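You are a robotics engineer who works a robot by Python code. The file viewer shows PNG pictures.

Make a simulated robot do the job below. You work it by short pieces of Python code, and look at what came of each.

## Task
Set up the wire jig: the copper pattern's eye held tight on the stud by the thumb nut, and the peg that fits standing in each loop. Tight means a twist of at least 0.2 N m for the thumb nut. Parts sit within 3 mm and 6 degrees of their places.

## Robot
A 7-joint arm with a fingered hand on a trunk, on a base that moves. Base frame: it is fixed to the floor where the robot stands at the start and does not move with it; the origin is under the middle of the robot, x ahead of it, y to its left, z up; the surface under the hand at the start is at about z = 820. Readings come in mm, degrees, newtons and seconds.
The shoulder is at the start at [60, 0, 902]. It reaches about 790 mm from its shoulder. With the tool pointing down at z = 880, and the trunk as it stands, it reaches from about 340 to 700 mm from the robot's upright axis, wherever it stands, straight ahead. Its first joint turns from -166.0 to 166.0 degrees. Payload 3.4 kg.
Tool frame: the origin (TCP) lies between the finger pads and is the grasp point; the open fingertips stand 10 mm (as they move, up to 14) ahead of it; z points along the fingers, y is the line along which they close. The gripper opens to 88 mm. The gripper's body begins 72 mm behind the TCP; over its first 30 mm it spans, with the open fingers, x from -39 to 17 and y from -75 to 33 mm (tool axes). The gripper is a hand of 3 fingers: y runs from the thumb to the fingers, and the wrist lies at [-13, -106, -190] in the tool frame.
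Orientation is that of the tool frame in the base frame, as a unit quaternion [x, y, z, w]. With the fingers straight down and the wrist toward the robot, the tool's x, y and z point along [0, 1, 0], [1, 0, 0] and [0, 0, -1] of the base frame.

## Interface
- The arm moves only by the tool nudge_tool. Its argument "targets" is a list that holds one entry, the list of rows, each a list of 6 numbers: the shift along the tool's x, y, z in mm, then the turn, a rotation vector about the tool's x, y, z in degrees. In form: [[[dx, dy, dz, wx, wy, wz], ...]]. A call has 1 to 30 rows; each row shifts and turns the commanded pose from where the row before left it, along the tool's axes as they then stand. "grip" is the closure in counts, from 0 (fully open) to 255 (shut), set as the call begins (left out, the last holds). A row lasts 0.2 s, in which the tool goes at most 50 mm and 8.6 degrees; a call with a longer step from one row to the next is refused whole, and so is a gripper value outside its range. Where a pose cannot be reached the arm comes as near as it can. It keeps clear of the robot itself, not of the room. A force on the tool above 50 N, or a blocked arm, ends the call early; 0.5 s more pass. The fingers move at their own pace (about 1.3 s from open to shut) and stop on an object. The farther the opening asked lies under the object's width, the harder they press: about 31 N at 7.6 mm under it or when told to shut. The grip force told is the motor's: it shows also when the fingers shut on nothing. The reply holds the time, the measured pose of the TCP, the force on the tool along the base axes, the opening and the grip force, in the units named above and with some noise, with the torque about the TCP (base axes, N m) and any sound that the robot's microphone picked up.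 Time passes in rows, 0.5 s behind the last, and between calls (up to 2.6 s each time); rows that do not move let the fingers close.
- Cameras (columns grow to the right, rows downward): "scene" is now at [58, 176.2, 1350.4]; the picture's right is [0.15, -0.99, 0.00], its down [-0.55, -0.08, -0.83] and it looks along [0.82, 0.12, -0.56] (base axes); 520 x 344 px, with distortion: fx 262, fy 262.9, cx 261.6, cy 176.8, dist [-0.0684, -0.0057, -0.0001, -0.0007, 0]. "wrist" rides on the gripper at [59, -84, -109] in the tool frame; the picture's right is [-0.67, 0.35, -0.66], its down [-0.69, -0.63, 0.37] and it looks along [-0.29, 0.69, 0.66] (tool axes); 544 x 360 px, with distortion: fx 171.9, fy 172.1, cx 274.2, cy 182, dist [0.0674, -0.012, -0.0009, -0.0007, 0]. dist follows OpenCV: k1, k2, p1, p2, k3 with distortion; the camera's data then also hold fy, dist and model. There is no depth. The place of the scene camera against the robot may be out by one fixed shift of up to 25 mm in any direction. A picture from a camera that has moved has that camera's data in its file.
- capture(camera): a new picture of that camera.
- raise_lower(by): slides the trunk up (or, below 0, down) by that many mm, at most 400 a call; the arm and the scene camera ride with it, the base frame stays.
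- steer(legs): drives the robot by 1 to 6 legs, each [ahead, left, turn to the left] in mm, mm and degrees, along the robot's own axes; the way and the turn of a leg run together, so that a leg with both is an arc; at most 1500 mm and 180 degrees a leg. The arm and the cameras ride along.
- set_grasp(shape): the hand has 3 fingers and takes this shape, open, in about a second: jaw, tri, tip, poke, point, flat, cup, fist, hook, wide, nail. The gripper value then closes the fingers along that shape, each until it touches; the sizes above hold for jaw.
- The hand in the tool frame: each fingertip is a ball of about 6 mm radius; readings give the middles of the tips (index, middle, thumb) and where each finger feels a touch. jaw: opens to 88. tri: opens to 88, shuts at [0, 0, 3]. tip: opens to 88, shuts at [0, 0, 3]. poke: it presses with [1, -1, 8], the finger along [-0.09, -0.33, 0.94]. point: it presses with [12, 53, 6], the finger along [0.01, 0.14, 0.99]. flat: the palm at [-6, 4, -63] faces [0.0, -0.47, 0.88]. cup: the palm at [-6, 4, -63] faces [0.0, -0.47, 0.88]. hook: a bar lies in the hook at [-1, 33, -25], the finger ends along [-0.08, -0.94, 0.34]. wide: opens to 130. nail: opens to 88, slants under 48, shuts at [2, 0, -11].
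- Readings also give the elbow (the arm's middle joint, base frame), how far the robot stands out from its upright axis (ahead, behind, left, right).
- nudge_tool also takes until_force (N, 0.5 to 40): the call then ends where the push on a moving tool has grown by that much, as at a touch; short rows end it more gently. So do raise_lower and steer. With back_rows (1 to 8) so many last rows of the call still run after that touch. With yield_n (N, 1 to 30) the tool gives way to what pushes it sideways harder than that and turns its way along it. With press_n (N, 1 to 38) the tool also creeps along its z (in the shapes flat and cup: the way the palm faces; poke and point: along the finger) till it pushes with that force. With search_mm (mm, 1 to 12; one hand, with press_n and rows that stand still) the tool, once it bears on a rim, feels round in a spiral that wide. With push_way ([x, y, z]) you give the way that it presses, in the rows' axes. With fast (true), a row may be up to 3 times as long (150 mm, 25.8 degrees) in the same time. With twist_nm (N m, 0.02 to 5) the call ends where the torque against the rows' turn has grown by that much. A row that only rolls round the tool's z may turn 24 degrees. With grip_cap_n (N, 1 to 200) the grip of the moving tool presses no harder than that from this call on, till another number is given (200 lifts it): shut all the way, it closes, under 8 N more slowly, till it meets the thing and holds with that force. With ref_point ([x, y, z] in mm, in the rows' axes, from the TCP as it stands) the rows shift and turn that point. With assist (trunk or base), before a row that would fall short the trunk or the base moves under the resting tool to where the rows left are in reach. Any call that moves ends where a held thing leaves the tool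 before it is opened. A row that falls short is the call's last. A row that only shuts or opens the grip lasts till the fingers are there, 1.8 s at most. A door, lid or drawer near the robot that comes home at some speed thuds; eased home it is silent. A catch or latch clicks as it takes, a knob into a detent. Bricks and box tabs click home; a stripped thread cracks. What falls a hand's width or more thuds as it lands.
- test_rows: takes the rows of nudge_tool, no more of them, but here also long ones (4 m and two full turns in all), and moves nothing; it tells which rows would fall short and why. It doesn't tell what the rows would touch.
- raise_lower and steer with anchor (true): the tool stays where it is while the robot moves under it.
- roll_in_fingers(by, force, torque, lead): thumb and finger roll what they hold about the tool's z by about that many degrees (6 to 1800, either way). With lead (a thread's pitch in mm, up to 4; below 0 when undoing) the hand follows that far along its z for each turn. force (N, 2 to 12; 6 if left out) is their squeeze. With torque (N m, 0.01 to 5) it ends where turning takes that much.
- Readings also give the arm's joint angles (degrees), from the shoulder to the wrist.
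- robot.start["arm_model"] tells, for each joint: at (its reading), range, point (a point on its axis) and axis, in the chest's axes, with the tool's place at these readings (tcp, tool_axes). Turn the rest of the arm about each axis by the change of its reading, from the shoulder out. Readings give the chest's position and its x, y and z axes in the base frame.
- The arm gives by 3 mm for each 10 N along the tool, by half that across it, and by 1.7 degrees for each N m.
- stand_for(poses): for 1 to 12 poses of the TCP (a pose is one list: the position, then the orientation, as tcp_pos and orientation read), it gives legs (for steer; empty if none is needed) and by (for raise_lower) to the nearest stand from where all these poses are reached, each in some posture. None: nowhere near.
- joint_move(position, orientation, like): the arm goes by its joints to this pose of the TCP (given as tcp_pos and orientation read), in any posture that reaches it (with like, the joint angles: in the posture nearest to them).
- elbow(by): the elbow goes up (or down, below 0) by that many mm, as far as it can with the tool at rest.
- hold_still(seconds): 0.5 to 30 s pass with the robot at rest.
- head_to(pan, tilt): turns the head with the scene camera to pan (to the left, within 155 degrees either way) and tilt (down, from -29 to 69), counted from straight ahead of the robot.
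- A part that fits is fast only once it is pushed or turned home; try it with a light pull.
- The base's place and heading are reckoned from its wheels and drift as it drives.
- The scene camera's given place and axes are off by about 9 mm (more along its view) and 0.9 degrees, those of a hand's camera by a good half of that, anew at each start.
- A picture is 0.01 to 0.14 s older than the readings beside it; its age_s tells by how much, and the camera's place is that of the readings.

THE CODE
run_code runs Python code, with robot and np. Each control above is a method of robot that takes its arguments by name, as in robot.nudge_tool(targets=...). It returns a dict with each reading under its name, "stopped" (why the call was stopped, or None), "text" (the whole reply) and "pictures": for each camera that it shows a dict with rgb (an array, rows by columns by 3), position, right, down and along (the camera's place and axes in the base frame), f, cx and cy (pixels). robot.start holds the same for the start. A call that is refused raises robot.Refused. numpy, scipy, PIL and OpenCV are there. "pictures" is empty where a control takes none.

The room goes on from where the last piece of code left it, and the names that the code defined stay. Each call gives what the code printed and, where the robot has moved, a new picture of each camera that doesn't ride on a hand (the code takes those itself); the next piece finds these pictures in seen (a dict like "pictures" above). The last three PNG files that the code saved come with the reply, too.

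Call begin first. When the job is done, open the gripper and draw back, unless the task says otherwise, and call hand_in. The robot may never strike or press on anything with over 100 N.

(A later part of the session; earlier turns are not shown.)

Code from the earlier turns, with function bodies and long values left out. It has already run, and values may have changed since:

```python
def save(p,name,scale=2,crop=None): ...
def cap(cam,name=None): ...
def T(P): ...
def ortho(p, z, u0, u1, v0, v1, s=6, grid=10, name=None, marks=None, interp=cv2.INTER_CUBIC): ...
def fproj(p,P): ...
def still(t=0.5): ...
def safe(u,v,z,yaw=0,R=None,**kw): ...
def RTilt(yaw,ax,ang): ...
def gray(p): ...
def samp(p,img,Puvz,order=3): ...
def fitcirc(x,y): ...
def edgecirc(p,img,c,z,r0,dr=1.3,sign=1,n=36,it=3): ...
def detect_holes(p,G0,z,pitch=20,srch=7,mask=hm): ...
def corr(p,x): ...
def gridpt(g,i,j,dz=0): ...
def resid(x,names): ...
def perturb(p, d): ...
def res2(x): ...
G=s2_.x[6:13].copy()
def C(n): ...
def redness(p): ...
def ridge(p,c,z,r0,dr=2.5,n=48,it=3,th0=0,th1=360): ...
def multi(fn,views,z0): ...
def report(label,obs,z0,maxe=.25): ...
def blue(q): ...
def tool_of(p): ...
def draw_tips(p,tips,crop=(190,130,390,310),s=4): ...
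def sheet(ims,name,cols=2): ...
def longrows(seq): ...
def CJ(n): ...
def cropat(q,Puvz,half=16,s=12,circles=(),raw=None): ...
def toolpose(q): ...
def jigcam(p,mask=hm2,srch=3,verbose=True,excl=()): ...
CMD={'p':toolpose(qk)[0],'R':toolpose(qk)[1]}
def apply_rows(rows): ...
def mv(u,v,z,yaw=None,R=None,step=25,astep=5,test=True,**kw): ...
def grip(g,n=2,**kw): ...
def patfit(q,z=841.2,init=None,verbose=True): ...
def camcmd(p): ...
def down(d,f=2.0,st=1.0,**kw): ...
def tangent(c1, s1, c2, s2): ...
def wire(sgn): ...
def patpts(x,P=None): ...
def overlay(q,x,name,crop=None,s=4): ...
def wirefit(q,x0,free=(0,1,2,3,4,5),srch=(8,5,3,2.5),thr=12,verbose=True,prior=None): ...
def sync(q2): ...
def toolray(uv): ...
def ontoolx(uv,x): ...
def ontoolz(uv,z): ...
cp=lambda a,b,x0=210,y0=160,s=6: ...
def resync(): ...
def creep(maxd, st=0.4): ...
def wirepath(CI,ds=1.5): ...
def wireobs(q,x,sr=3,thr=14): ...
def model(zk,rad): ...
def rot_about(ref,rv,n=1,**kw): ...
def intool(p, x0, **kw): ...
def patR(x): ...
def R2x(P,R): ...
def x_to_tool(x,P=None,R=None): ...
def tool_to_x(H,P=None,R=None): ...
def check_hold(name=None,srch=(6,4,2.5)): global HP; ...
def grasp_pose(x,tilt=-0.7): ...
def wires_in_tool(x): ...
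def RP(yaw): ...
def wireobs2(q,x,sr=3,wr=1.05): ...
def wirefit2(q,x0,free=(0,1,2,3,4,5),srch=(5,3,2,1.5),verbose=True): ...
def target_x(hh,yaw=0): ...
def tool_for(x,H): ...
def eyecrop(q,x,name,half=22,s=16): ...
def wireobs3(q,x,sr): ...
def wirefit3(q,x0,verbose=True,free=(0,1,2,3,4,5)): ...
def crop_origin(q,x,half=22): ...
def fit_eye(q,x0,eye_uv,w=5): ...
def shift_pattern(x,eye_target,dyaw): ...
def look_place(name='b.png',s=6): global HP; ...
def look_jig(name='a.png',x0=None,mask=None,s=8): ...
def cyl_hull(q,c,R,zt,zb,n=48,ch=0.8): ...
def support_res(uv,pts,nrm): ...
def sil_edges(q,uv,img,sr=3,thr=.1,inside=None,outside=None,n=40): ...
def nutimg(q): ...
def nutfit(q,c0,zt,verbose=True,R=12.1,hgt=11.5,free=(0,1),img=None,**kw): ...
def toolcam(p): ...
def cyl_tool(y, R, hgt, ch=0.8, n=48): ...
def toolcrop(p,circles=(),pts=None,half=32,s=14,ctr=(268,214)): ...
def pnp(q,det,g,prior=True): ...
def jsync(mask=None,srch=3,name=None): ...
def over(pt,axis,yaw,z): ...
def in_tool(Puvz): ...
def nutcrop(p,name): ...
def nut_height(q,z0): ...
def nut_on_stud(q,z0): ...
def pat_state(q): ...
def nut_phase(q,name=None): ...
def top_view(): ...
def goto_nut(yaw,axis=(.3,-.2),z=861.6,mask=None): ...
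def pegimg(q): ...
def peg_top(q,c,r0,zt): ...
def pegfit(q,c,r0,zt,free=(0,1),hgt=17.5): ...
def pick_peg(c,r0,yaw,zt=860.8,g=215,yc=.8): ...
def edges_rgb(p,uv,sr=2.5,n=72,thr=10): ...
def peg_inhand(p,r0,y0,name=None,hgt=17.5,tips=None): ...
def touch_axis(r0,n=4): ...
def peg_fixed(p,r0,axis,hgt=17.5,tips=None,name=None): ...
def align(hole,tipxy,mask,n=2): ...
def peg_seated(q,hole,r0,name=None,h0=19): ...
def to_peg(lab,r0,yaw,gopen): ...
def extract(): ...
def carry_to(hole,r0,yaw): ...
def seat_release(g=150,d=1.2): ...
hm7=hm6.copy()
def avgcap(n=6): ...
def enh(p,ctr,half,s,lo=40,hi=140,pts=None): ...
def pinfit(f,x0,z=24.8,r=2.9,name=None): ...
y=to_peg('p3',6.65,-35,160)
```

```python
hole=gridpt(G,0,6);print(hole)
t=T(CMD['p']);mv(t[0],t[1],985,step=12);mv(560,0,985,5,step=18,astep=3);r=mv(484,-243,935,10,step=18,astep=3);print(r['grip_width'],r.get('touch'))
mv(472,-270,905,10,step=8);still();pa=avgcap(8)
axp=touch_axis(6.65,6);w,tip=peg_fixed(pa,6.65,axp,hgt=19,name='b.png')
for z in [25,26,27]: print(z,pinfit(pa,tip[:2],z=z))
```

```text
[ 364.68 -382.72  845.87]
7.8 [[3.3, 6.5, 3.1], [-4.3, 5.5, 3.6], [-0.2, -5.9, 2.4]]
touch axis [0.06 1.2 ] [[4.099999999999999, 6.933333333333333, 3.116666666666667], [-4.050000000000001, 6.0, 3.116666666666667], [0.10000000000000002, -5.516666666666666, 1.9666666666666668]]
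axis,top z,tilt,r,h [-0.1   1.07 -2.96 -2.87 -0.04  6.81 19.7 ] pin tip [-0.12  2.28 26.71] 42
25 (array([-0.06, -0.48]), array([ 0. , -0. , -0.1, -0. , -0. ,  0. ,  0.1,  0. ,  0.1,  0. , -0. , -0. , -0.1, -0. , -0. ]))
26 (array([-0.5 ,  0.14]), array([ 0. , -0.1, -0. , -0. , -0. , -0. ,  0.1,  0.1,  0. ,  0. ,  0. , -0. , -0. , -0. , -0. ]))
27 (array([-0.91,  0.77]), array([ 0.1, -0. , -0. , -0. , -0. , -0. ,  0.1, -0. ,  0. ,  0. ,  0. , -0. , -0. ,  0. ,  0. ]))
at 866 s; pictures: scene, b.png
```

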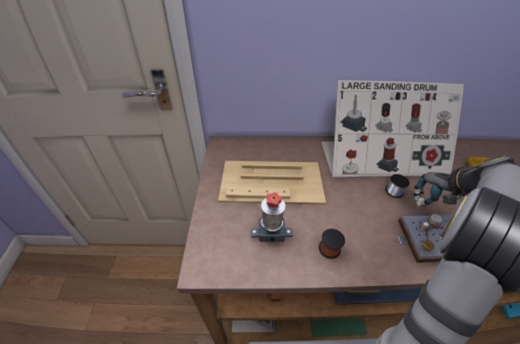

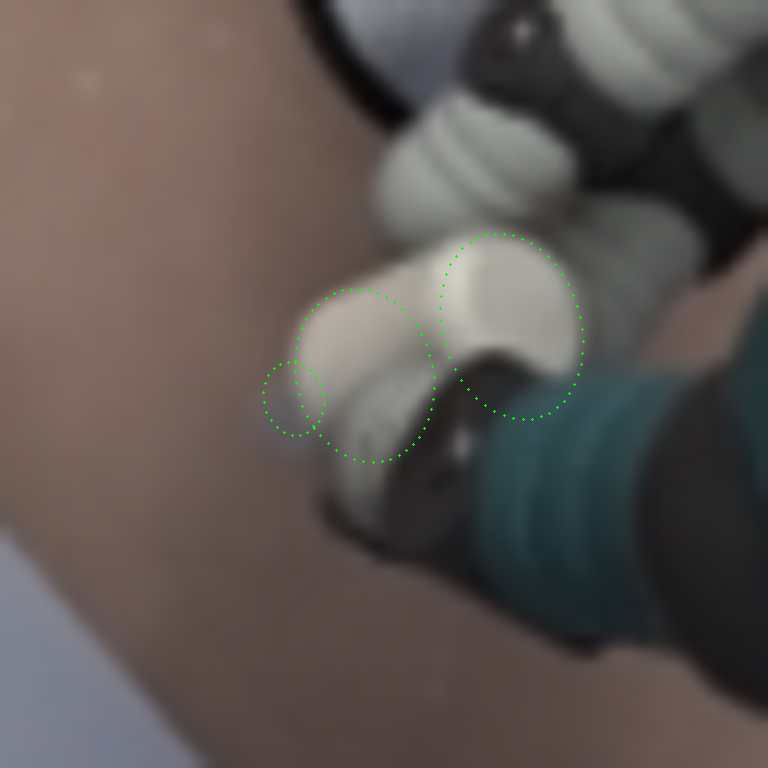

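```python
tipxy=np.array([-.75,.5])
mv(472,-270,915,10,step=8)
t,R=over(hole,tipxy,10,915);mv(*t,R=R,step=14)
t,R=over(hole,tipxy,10,895);mv(*t,R=R,step=8)
p,q2=jsync(hm7,srch=5);print(in_tool(hole));save(p,'a.png',2.5)
cropat(q2,[*hole[:2],848],half=28,s=14,circles=[(*hole,3,(0,255,0)),(hole[0],hole[1],hole[2]+2,6.65,(255,0,0))]).save('b.png')
```

```text
holes 17 rms 0.053 true TCP [ 364.21 -384.51  897.1 ] minus read [0.53 1.42 0.55] rot [0.16 0.08 0.02]
[ 1.59  0.75 51.23]
at 872 s; pictures: scene, a.png, b.png
```

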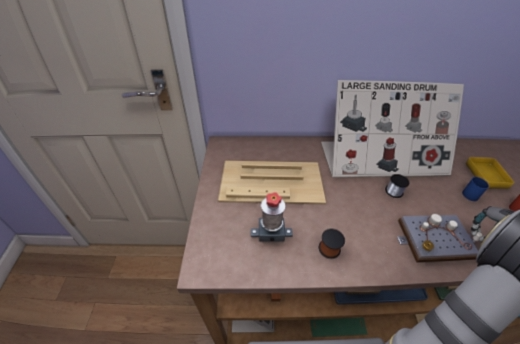

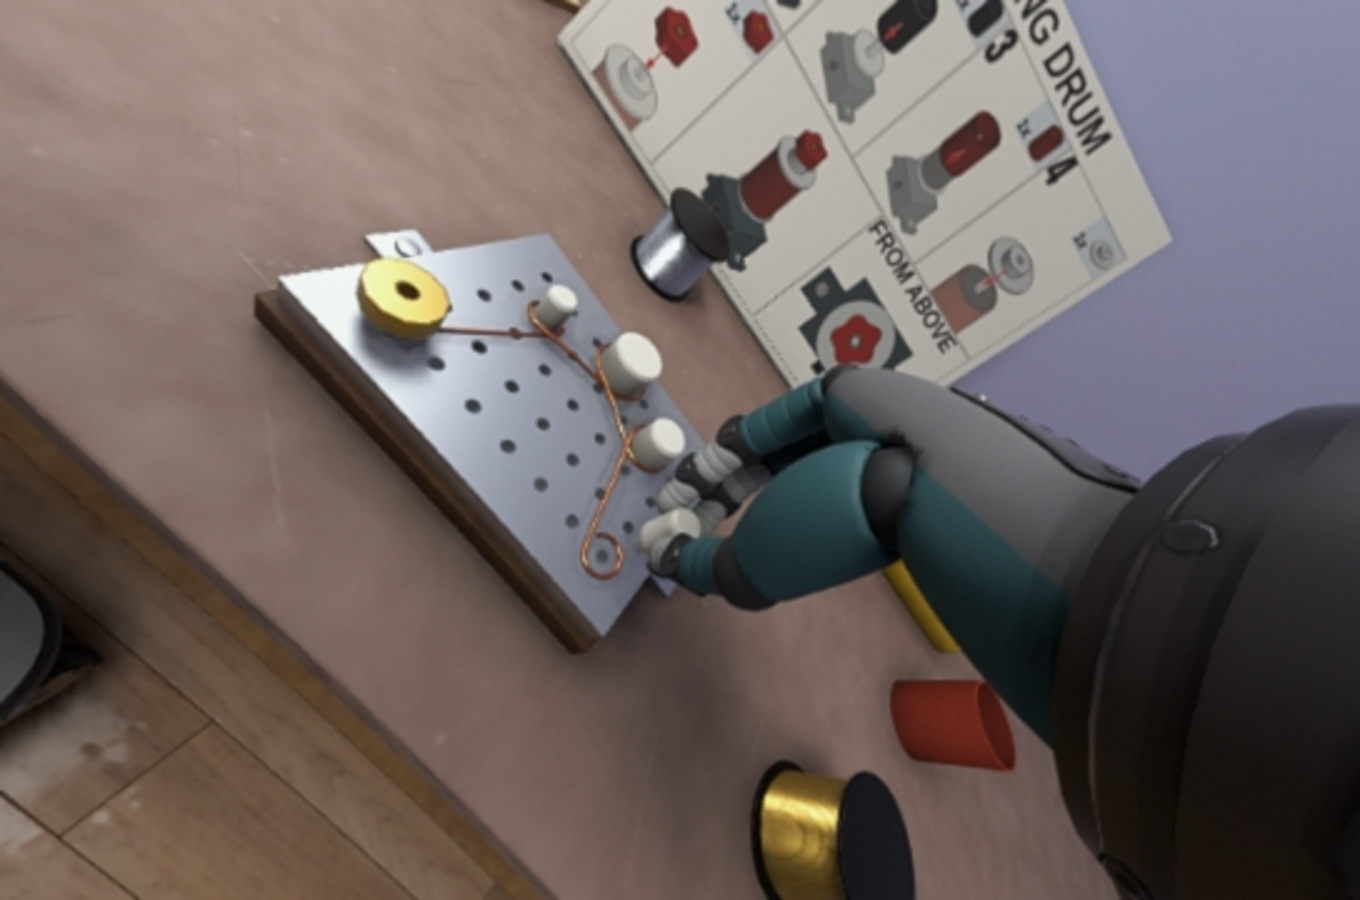

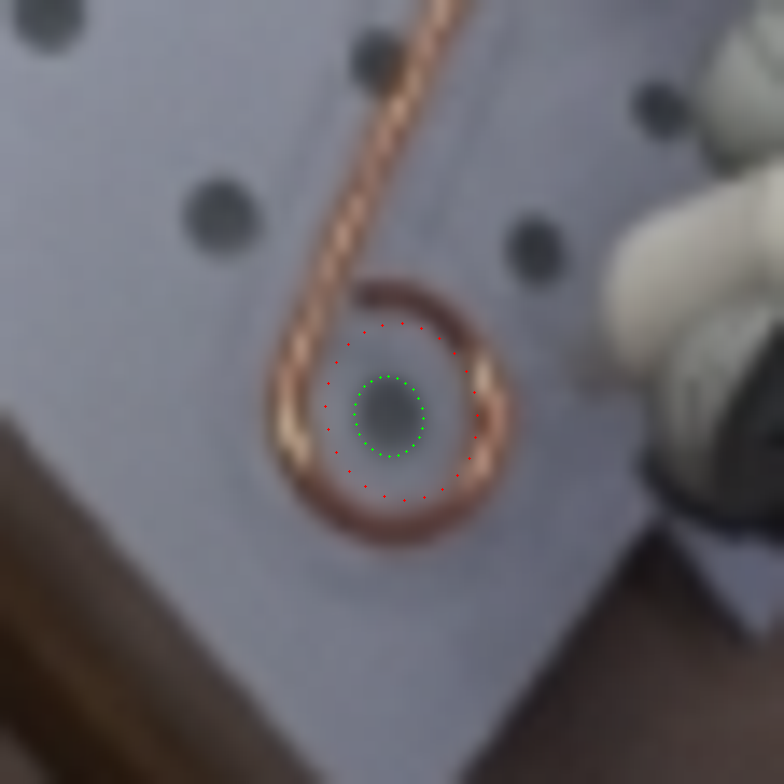

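```python
t,R=over(hole,tipxy,10,882);mv(*t,R=R,step=4)
p,q2=jsync(hm7);print(in_tool(hole));t,R=over(hole,tipxy,10,877.5);mv(*t,R=R,step=1.5,test=False)
p,q2=jsync(hm7);print(in_tool(hole));t,R=over(hole,tipxy,10,874.5);mv(*t,R=R,step=1,test=False)
p,q2=jsync(hm7);print(in_tool(hole));toolcrop(p,half=30,s=14,ctr=(262,216)).save('a.png')
```

```text
holes 15 rms 0.055 true TCP [ 363.71 -382.03  881.94] minus read [-0.77  0.36  1.99] rot [0.1  0.03 0.05]
[-0.84  0.8  36.07]
holes 17 rms 0.057 true TCP [ 363.8  -382.06  877.83] minus read [-1.48  0.99  0.51] rot [ 0.05  0.22 -0.09]
[-0.78  0.78 31.96]
holes 17 rms 0.067 true TCP [ 364.04 -381.49  875.07] minus read [-0.68 -0.08  1.35] rot [-0.    0.15  0.02]
[-1.31  0.38 29.2 ]
at 877 s; pictures: scene, a.png
```

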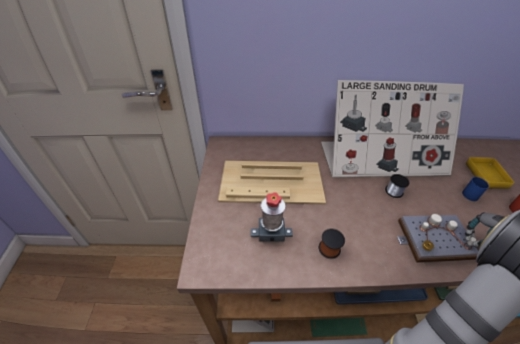

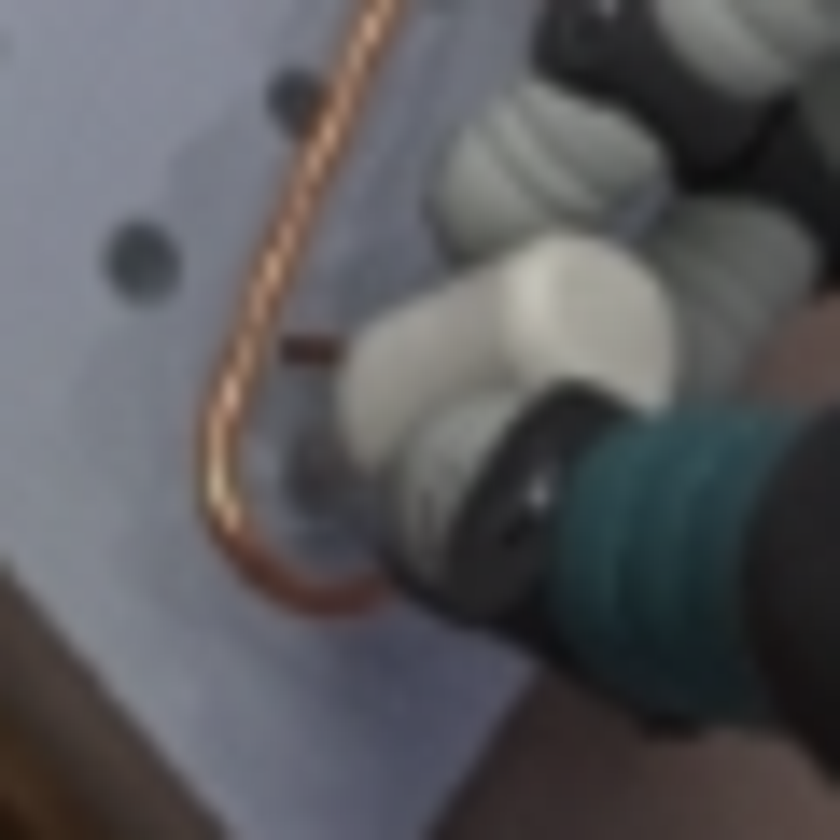

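```python
t,R=over(hole,[-1.0,.45],10,874.3);mv(*t,R=R,step=1,test=False)
r=down(14.5,f=2.5,st=.5)
p,q2=jsync(hm7);print('hole in tool',in_tool(hole),T(CMD['p']));print(still()['mean force'])
toolcrop(p,half=30,s=14,ctr=(262,216)).save('a.png')
```

```text
stop: stopped in row 26: the force on the tool changed by as much as was asked; the commanded pose now lies on the row's line, as far along as the tool got
T [ 365.23 -382.37  861.7 ] cmd [ 364.06 -381.81  862.3 ] F [-0.4, -0.3, 1.6] touch [[3.8, 7.0, 3.6], [-5.0, 5.9, 3.0], [0.1, -6.2, 2.0]]
holes 16 rms 0.057 true TCP [ 364.29 -382.3   862.48] minus read [-0.94  0.34  1.16] rot [ 0.11  0.14 -0.02]
hole in tool [-0.51  0.44 16.61] [ 364.29 -382.3   862.48]
[0.7, -1.1, 1.05]
at 884 s; pictures: scene, a.png
```

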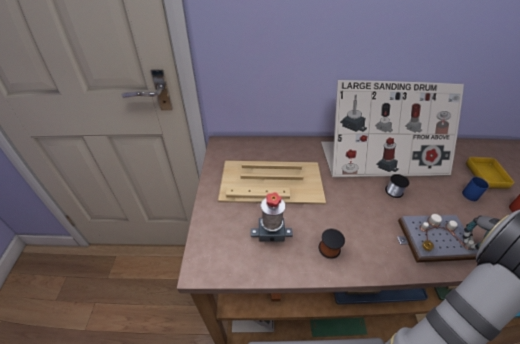

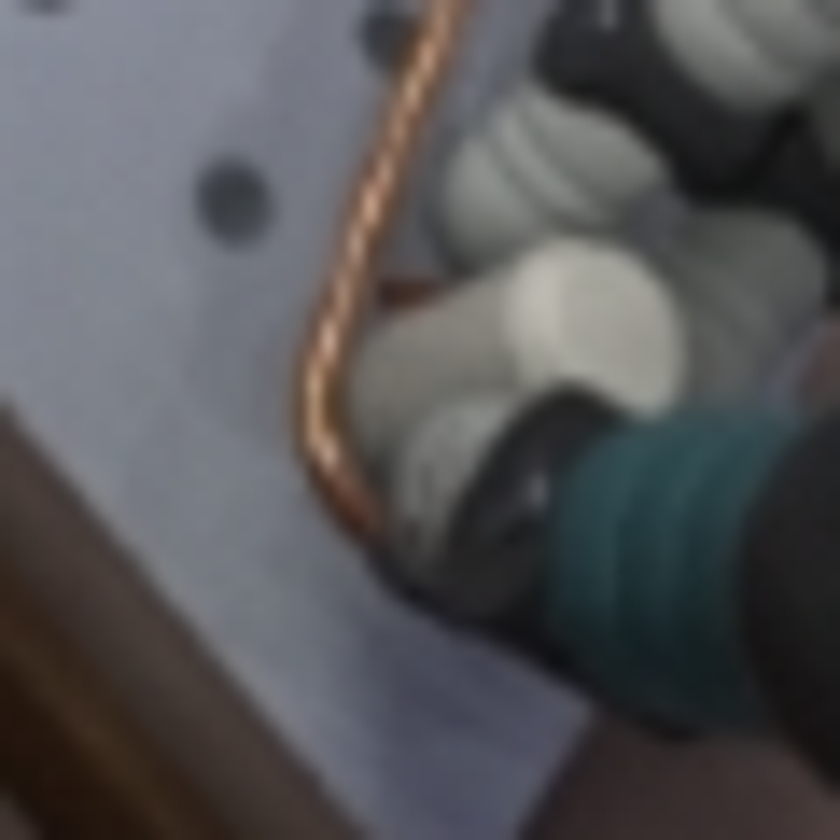

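```python
p,q2=seat_release(g=180,d=1.8)
peg_seated(q2,hole,6.65,'a.png');save(p,'b.png',2.5)
```

```text
T [ 365.25 -382.27  861.5 ] cmd [ 364.27 -382.3   860.68] F [-1.7, -1.0, 2.2] touch [[3.5, 6.3, 2.8], [-4.2, 5.7, 3.3], [-0.1, -5.9, 3.5]]
[-1.11, -1.26, 2.64] [[4.6, 6.1, 3.4], [-3.8, 5.6, 3.6], [-0.9, -6.1, 2.8]]
holes 16 rms 0.043 true TCP [ 364.24 -382.47  862.34] minus read [-1.04  0.47  1.19] rot [ 0.11  0.17 -0.05]
23.6 None
holes 18 rms 0.061 true TCP [ 364.2  -381.33  901.79] minus read [-1.29  0.1   1.48] rot [ 0.03  0.12 -0.05]
peg top over plate 19.32 39
at 891 s; pictures: scene, a.png, b.png
```

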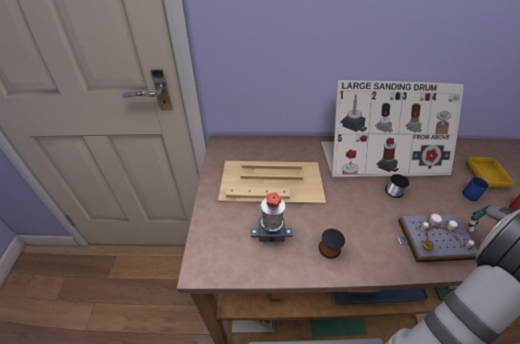

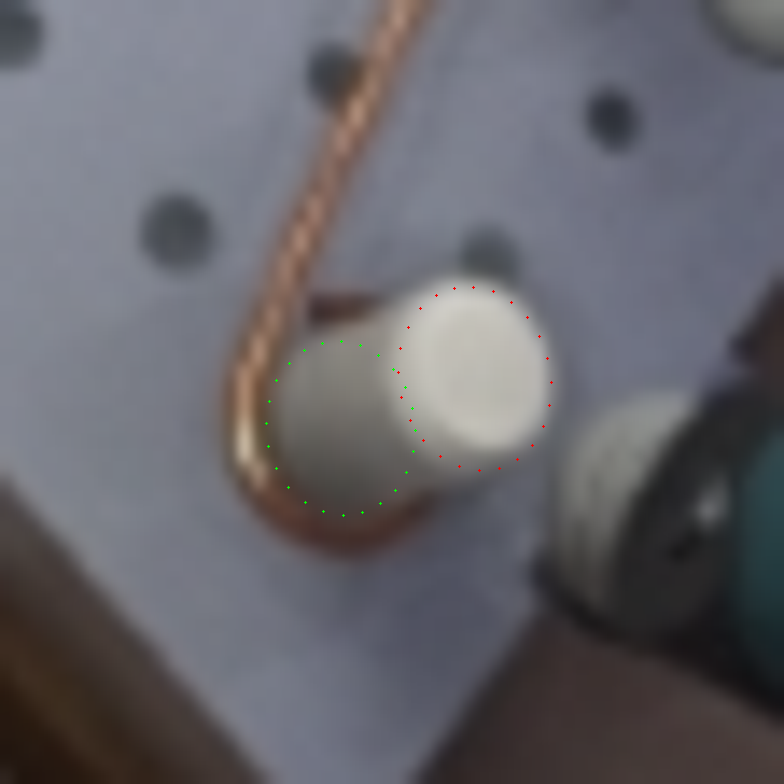

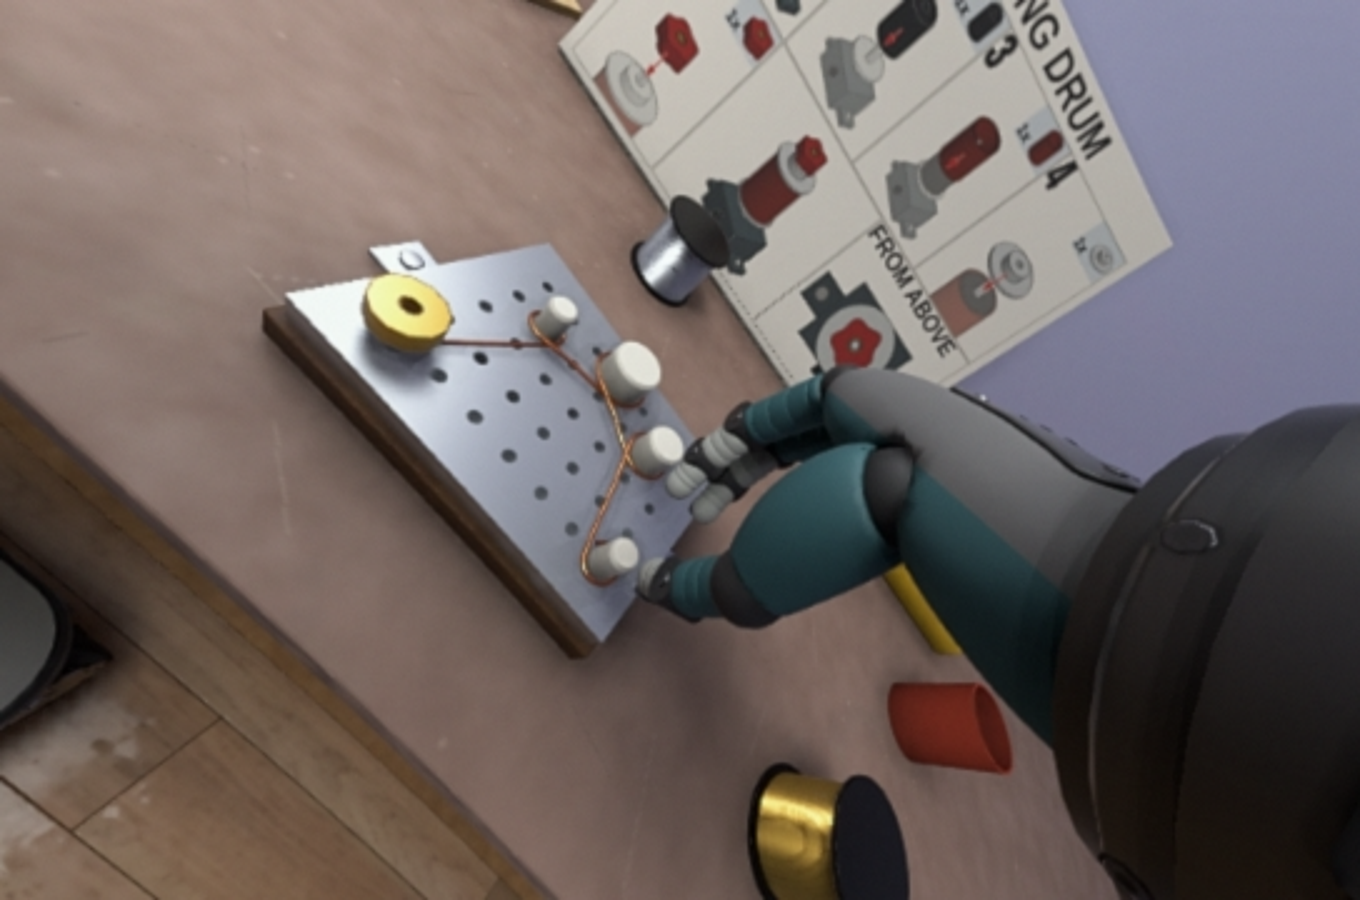

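```python
q2=top_view()
for ij,r0 in [((3,1),6.65),((4,3),13.6),((3,5),10.25),((0,6),6.65)]:
    try: peg_seated(q2,gridpt(G,*ij),r0)
    except Exception as e: print(ij,e)
save(cap('wrist'),'c.png',2.5)
```

```text
holes 17 rms 0.068 true TCP [ 450.71 -324.76  899.73] minus read [0.1  0.17 0.73] rot [ 0.03 -0.13  0.03]
nut corner phase 19.8 deg, amplitude 0.14, R 12.28
pattern yaw 0.07 [[-0.31, 0.44], [-0.28, 0.52], [-0.23, 0.55], [-0.18, 0.52]]
peg top over plate 18.60 38
peg top over plate 19.13 38
peg top over plate 18.95 39
peg top over plate 18.46 11
at 894 s; pictures: scene, b.png, a.png, c.png
```

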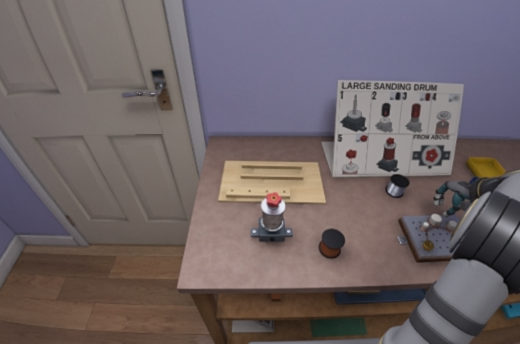

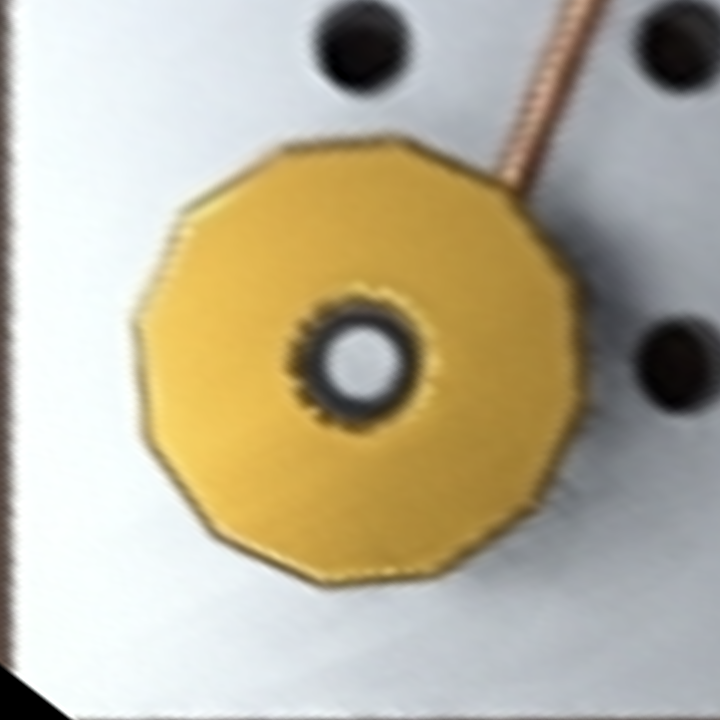

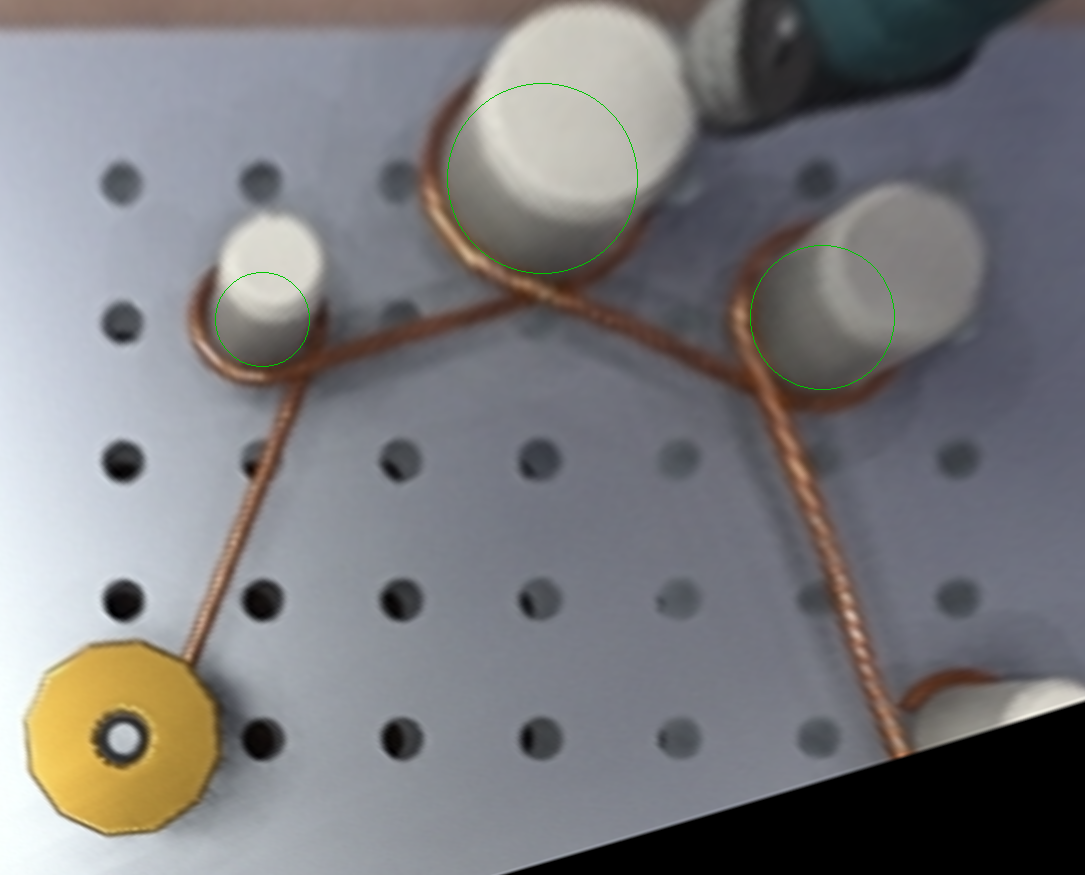

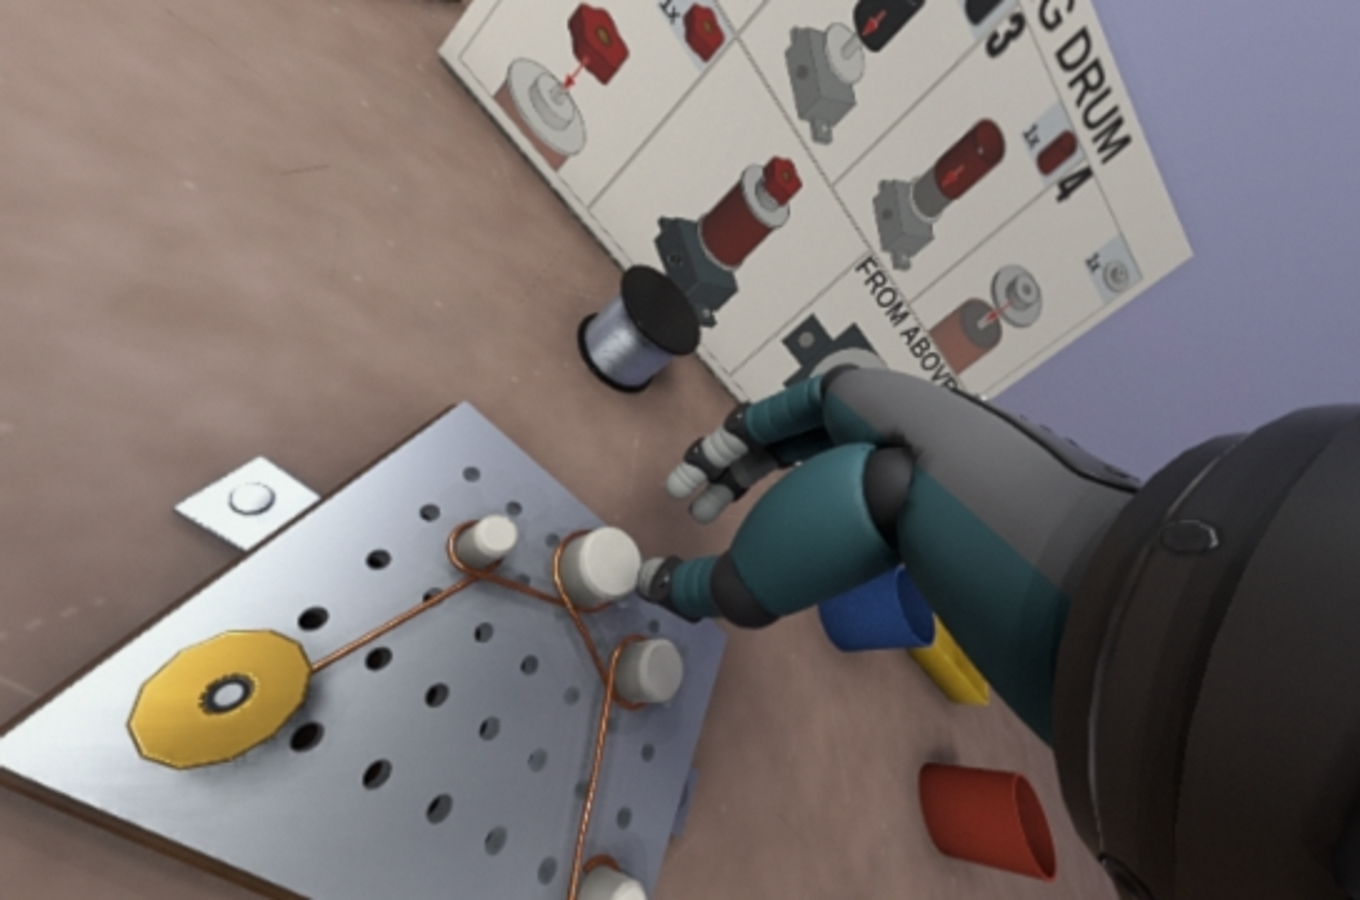

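```python
t=T(CMD['p']);mv(t[0],t[1],1000,step=15);r=grip(0,7)
r=mv(420,-150,1060,0,step=20);r=still(1);print(r['grip_width'],r.get('touch'),T(r['tcp_pos']),r['mean force'])
p=cap('scene');save(p,'a.png',6,crop=(370,170,520,280));save(cap('wrist'),'b.png',2.5)
```

```text
81.1 None [ 421.6  -150.19 1060.2 ] [0.09, -0.02, 0.34]
at 907 s; pictures: scene, a.png, b.png
```

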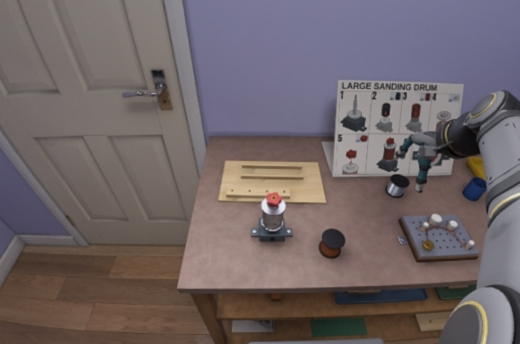

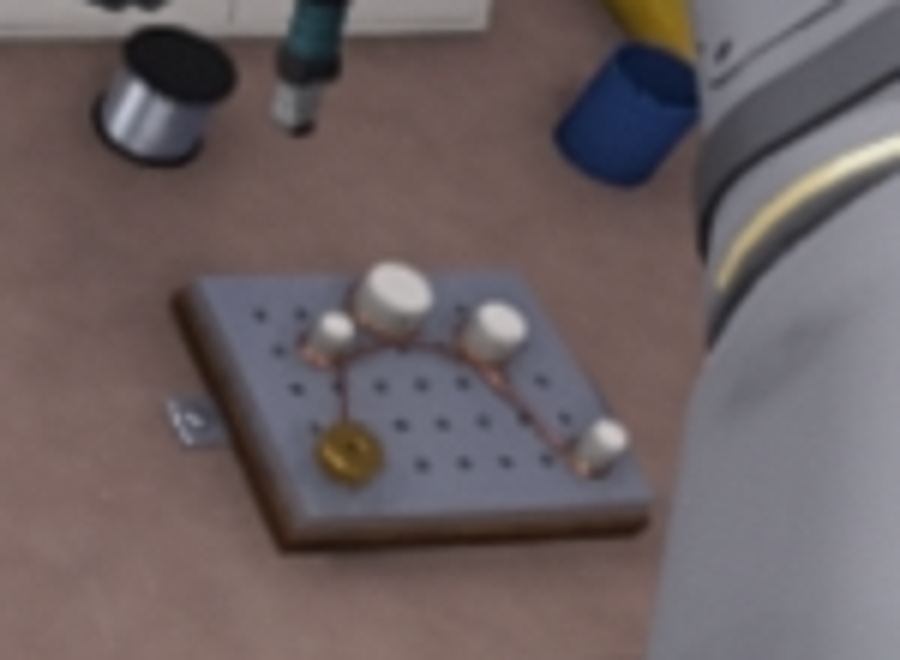

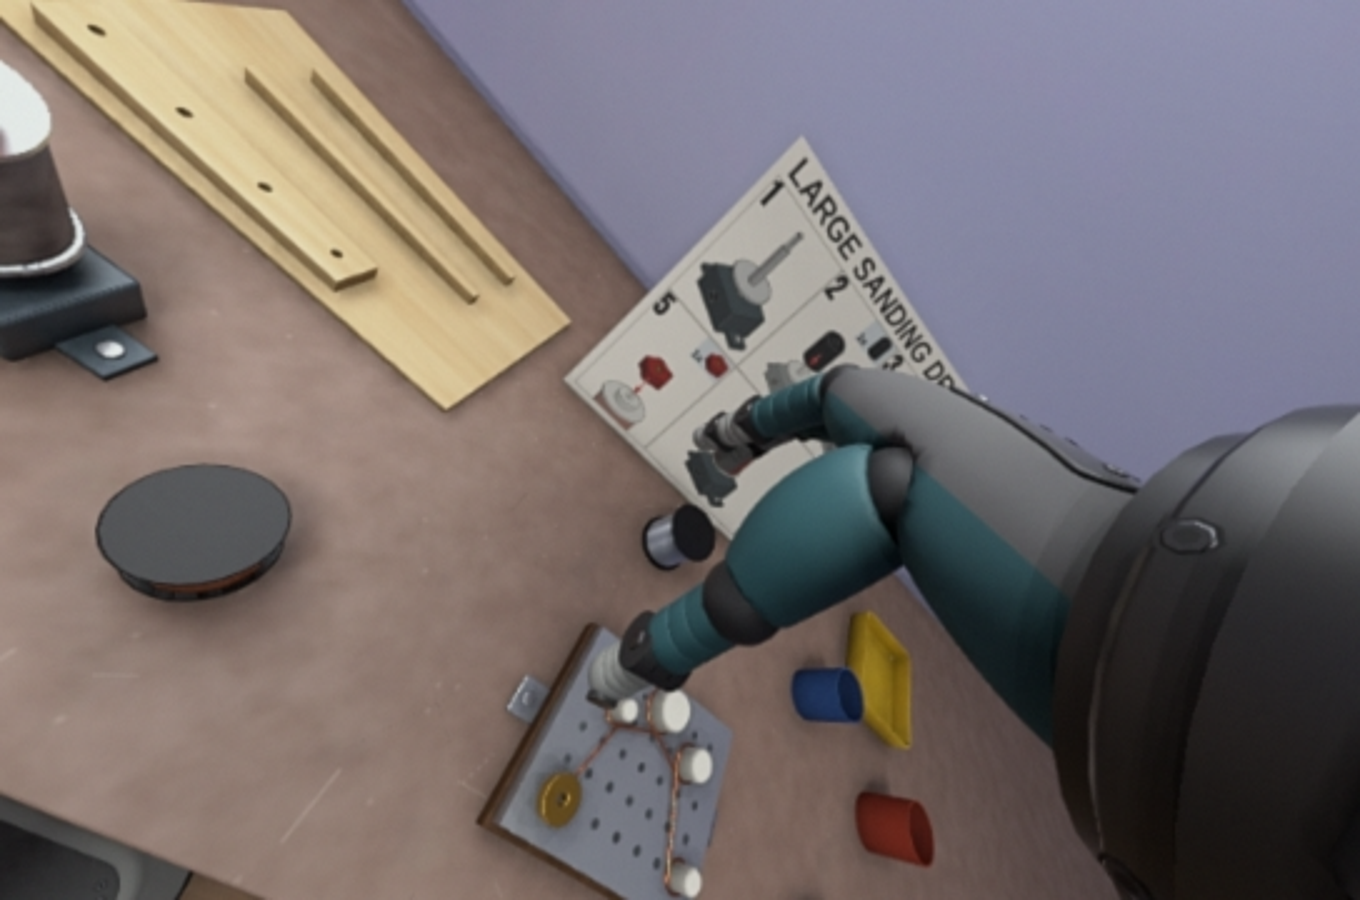

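Request:
hand_in()

```text
Handed in.
```

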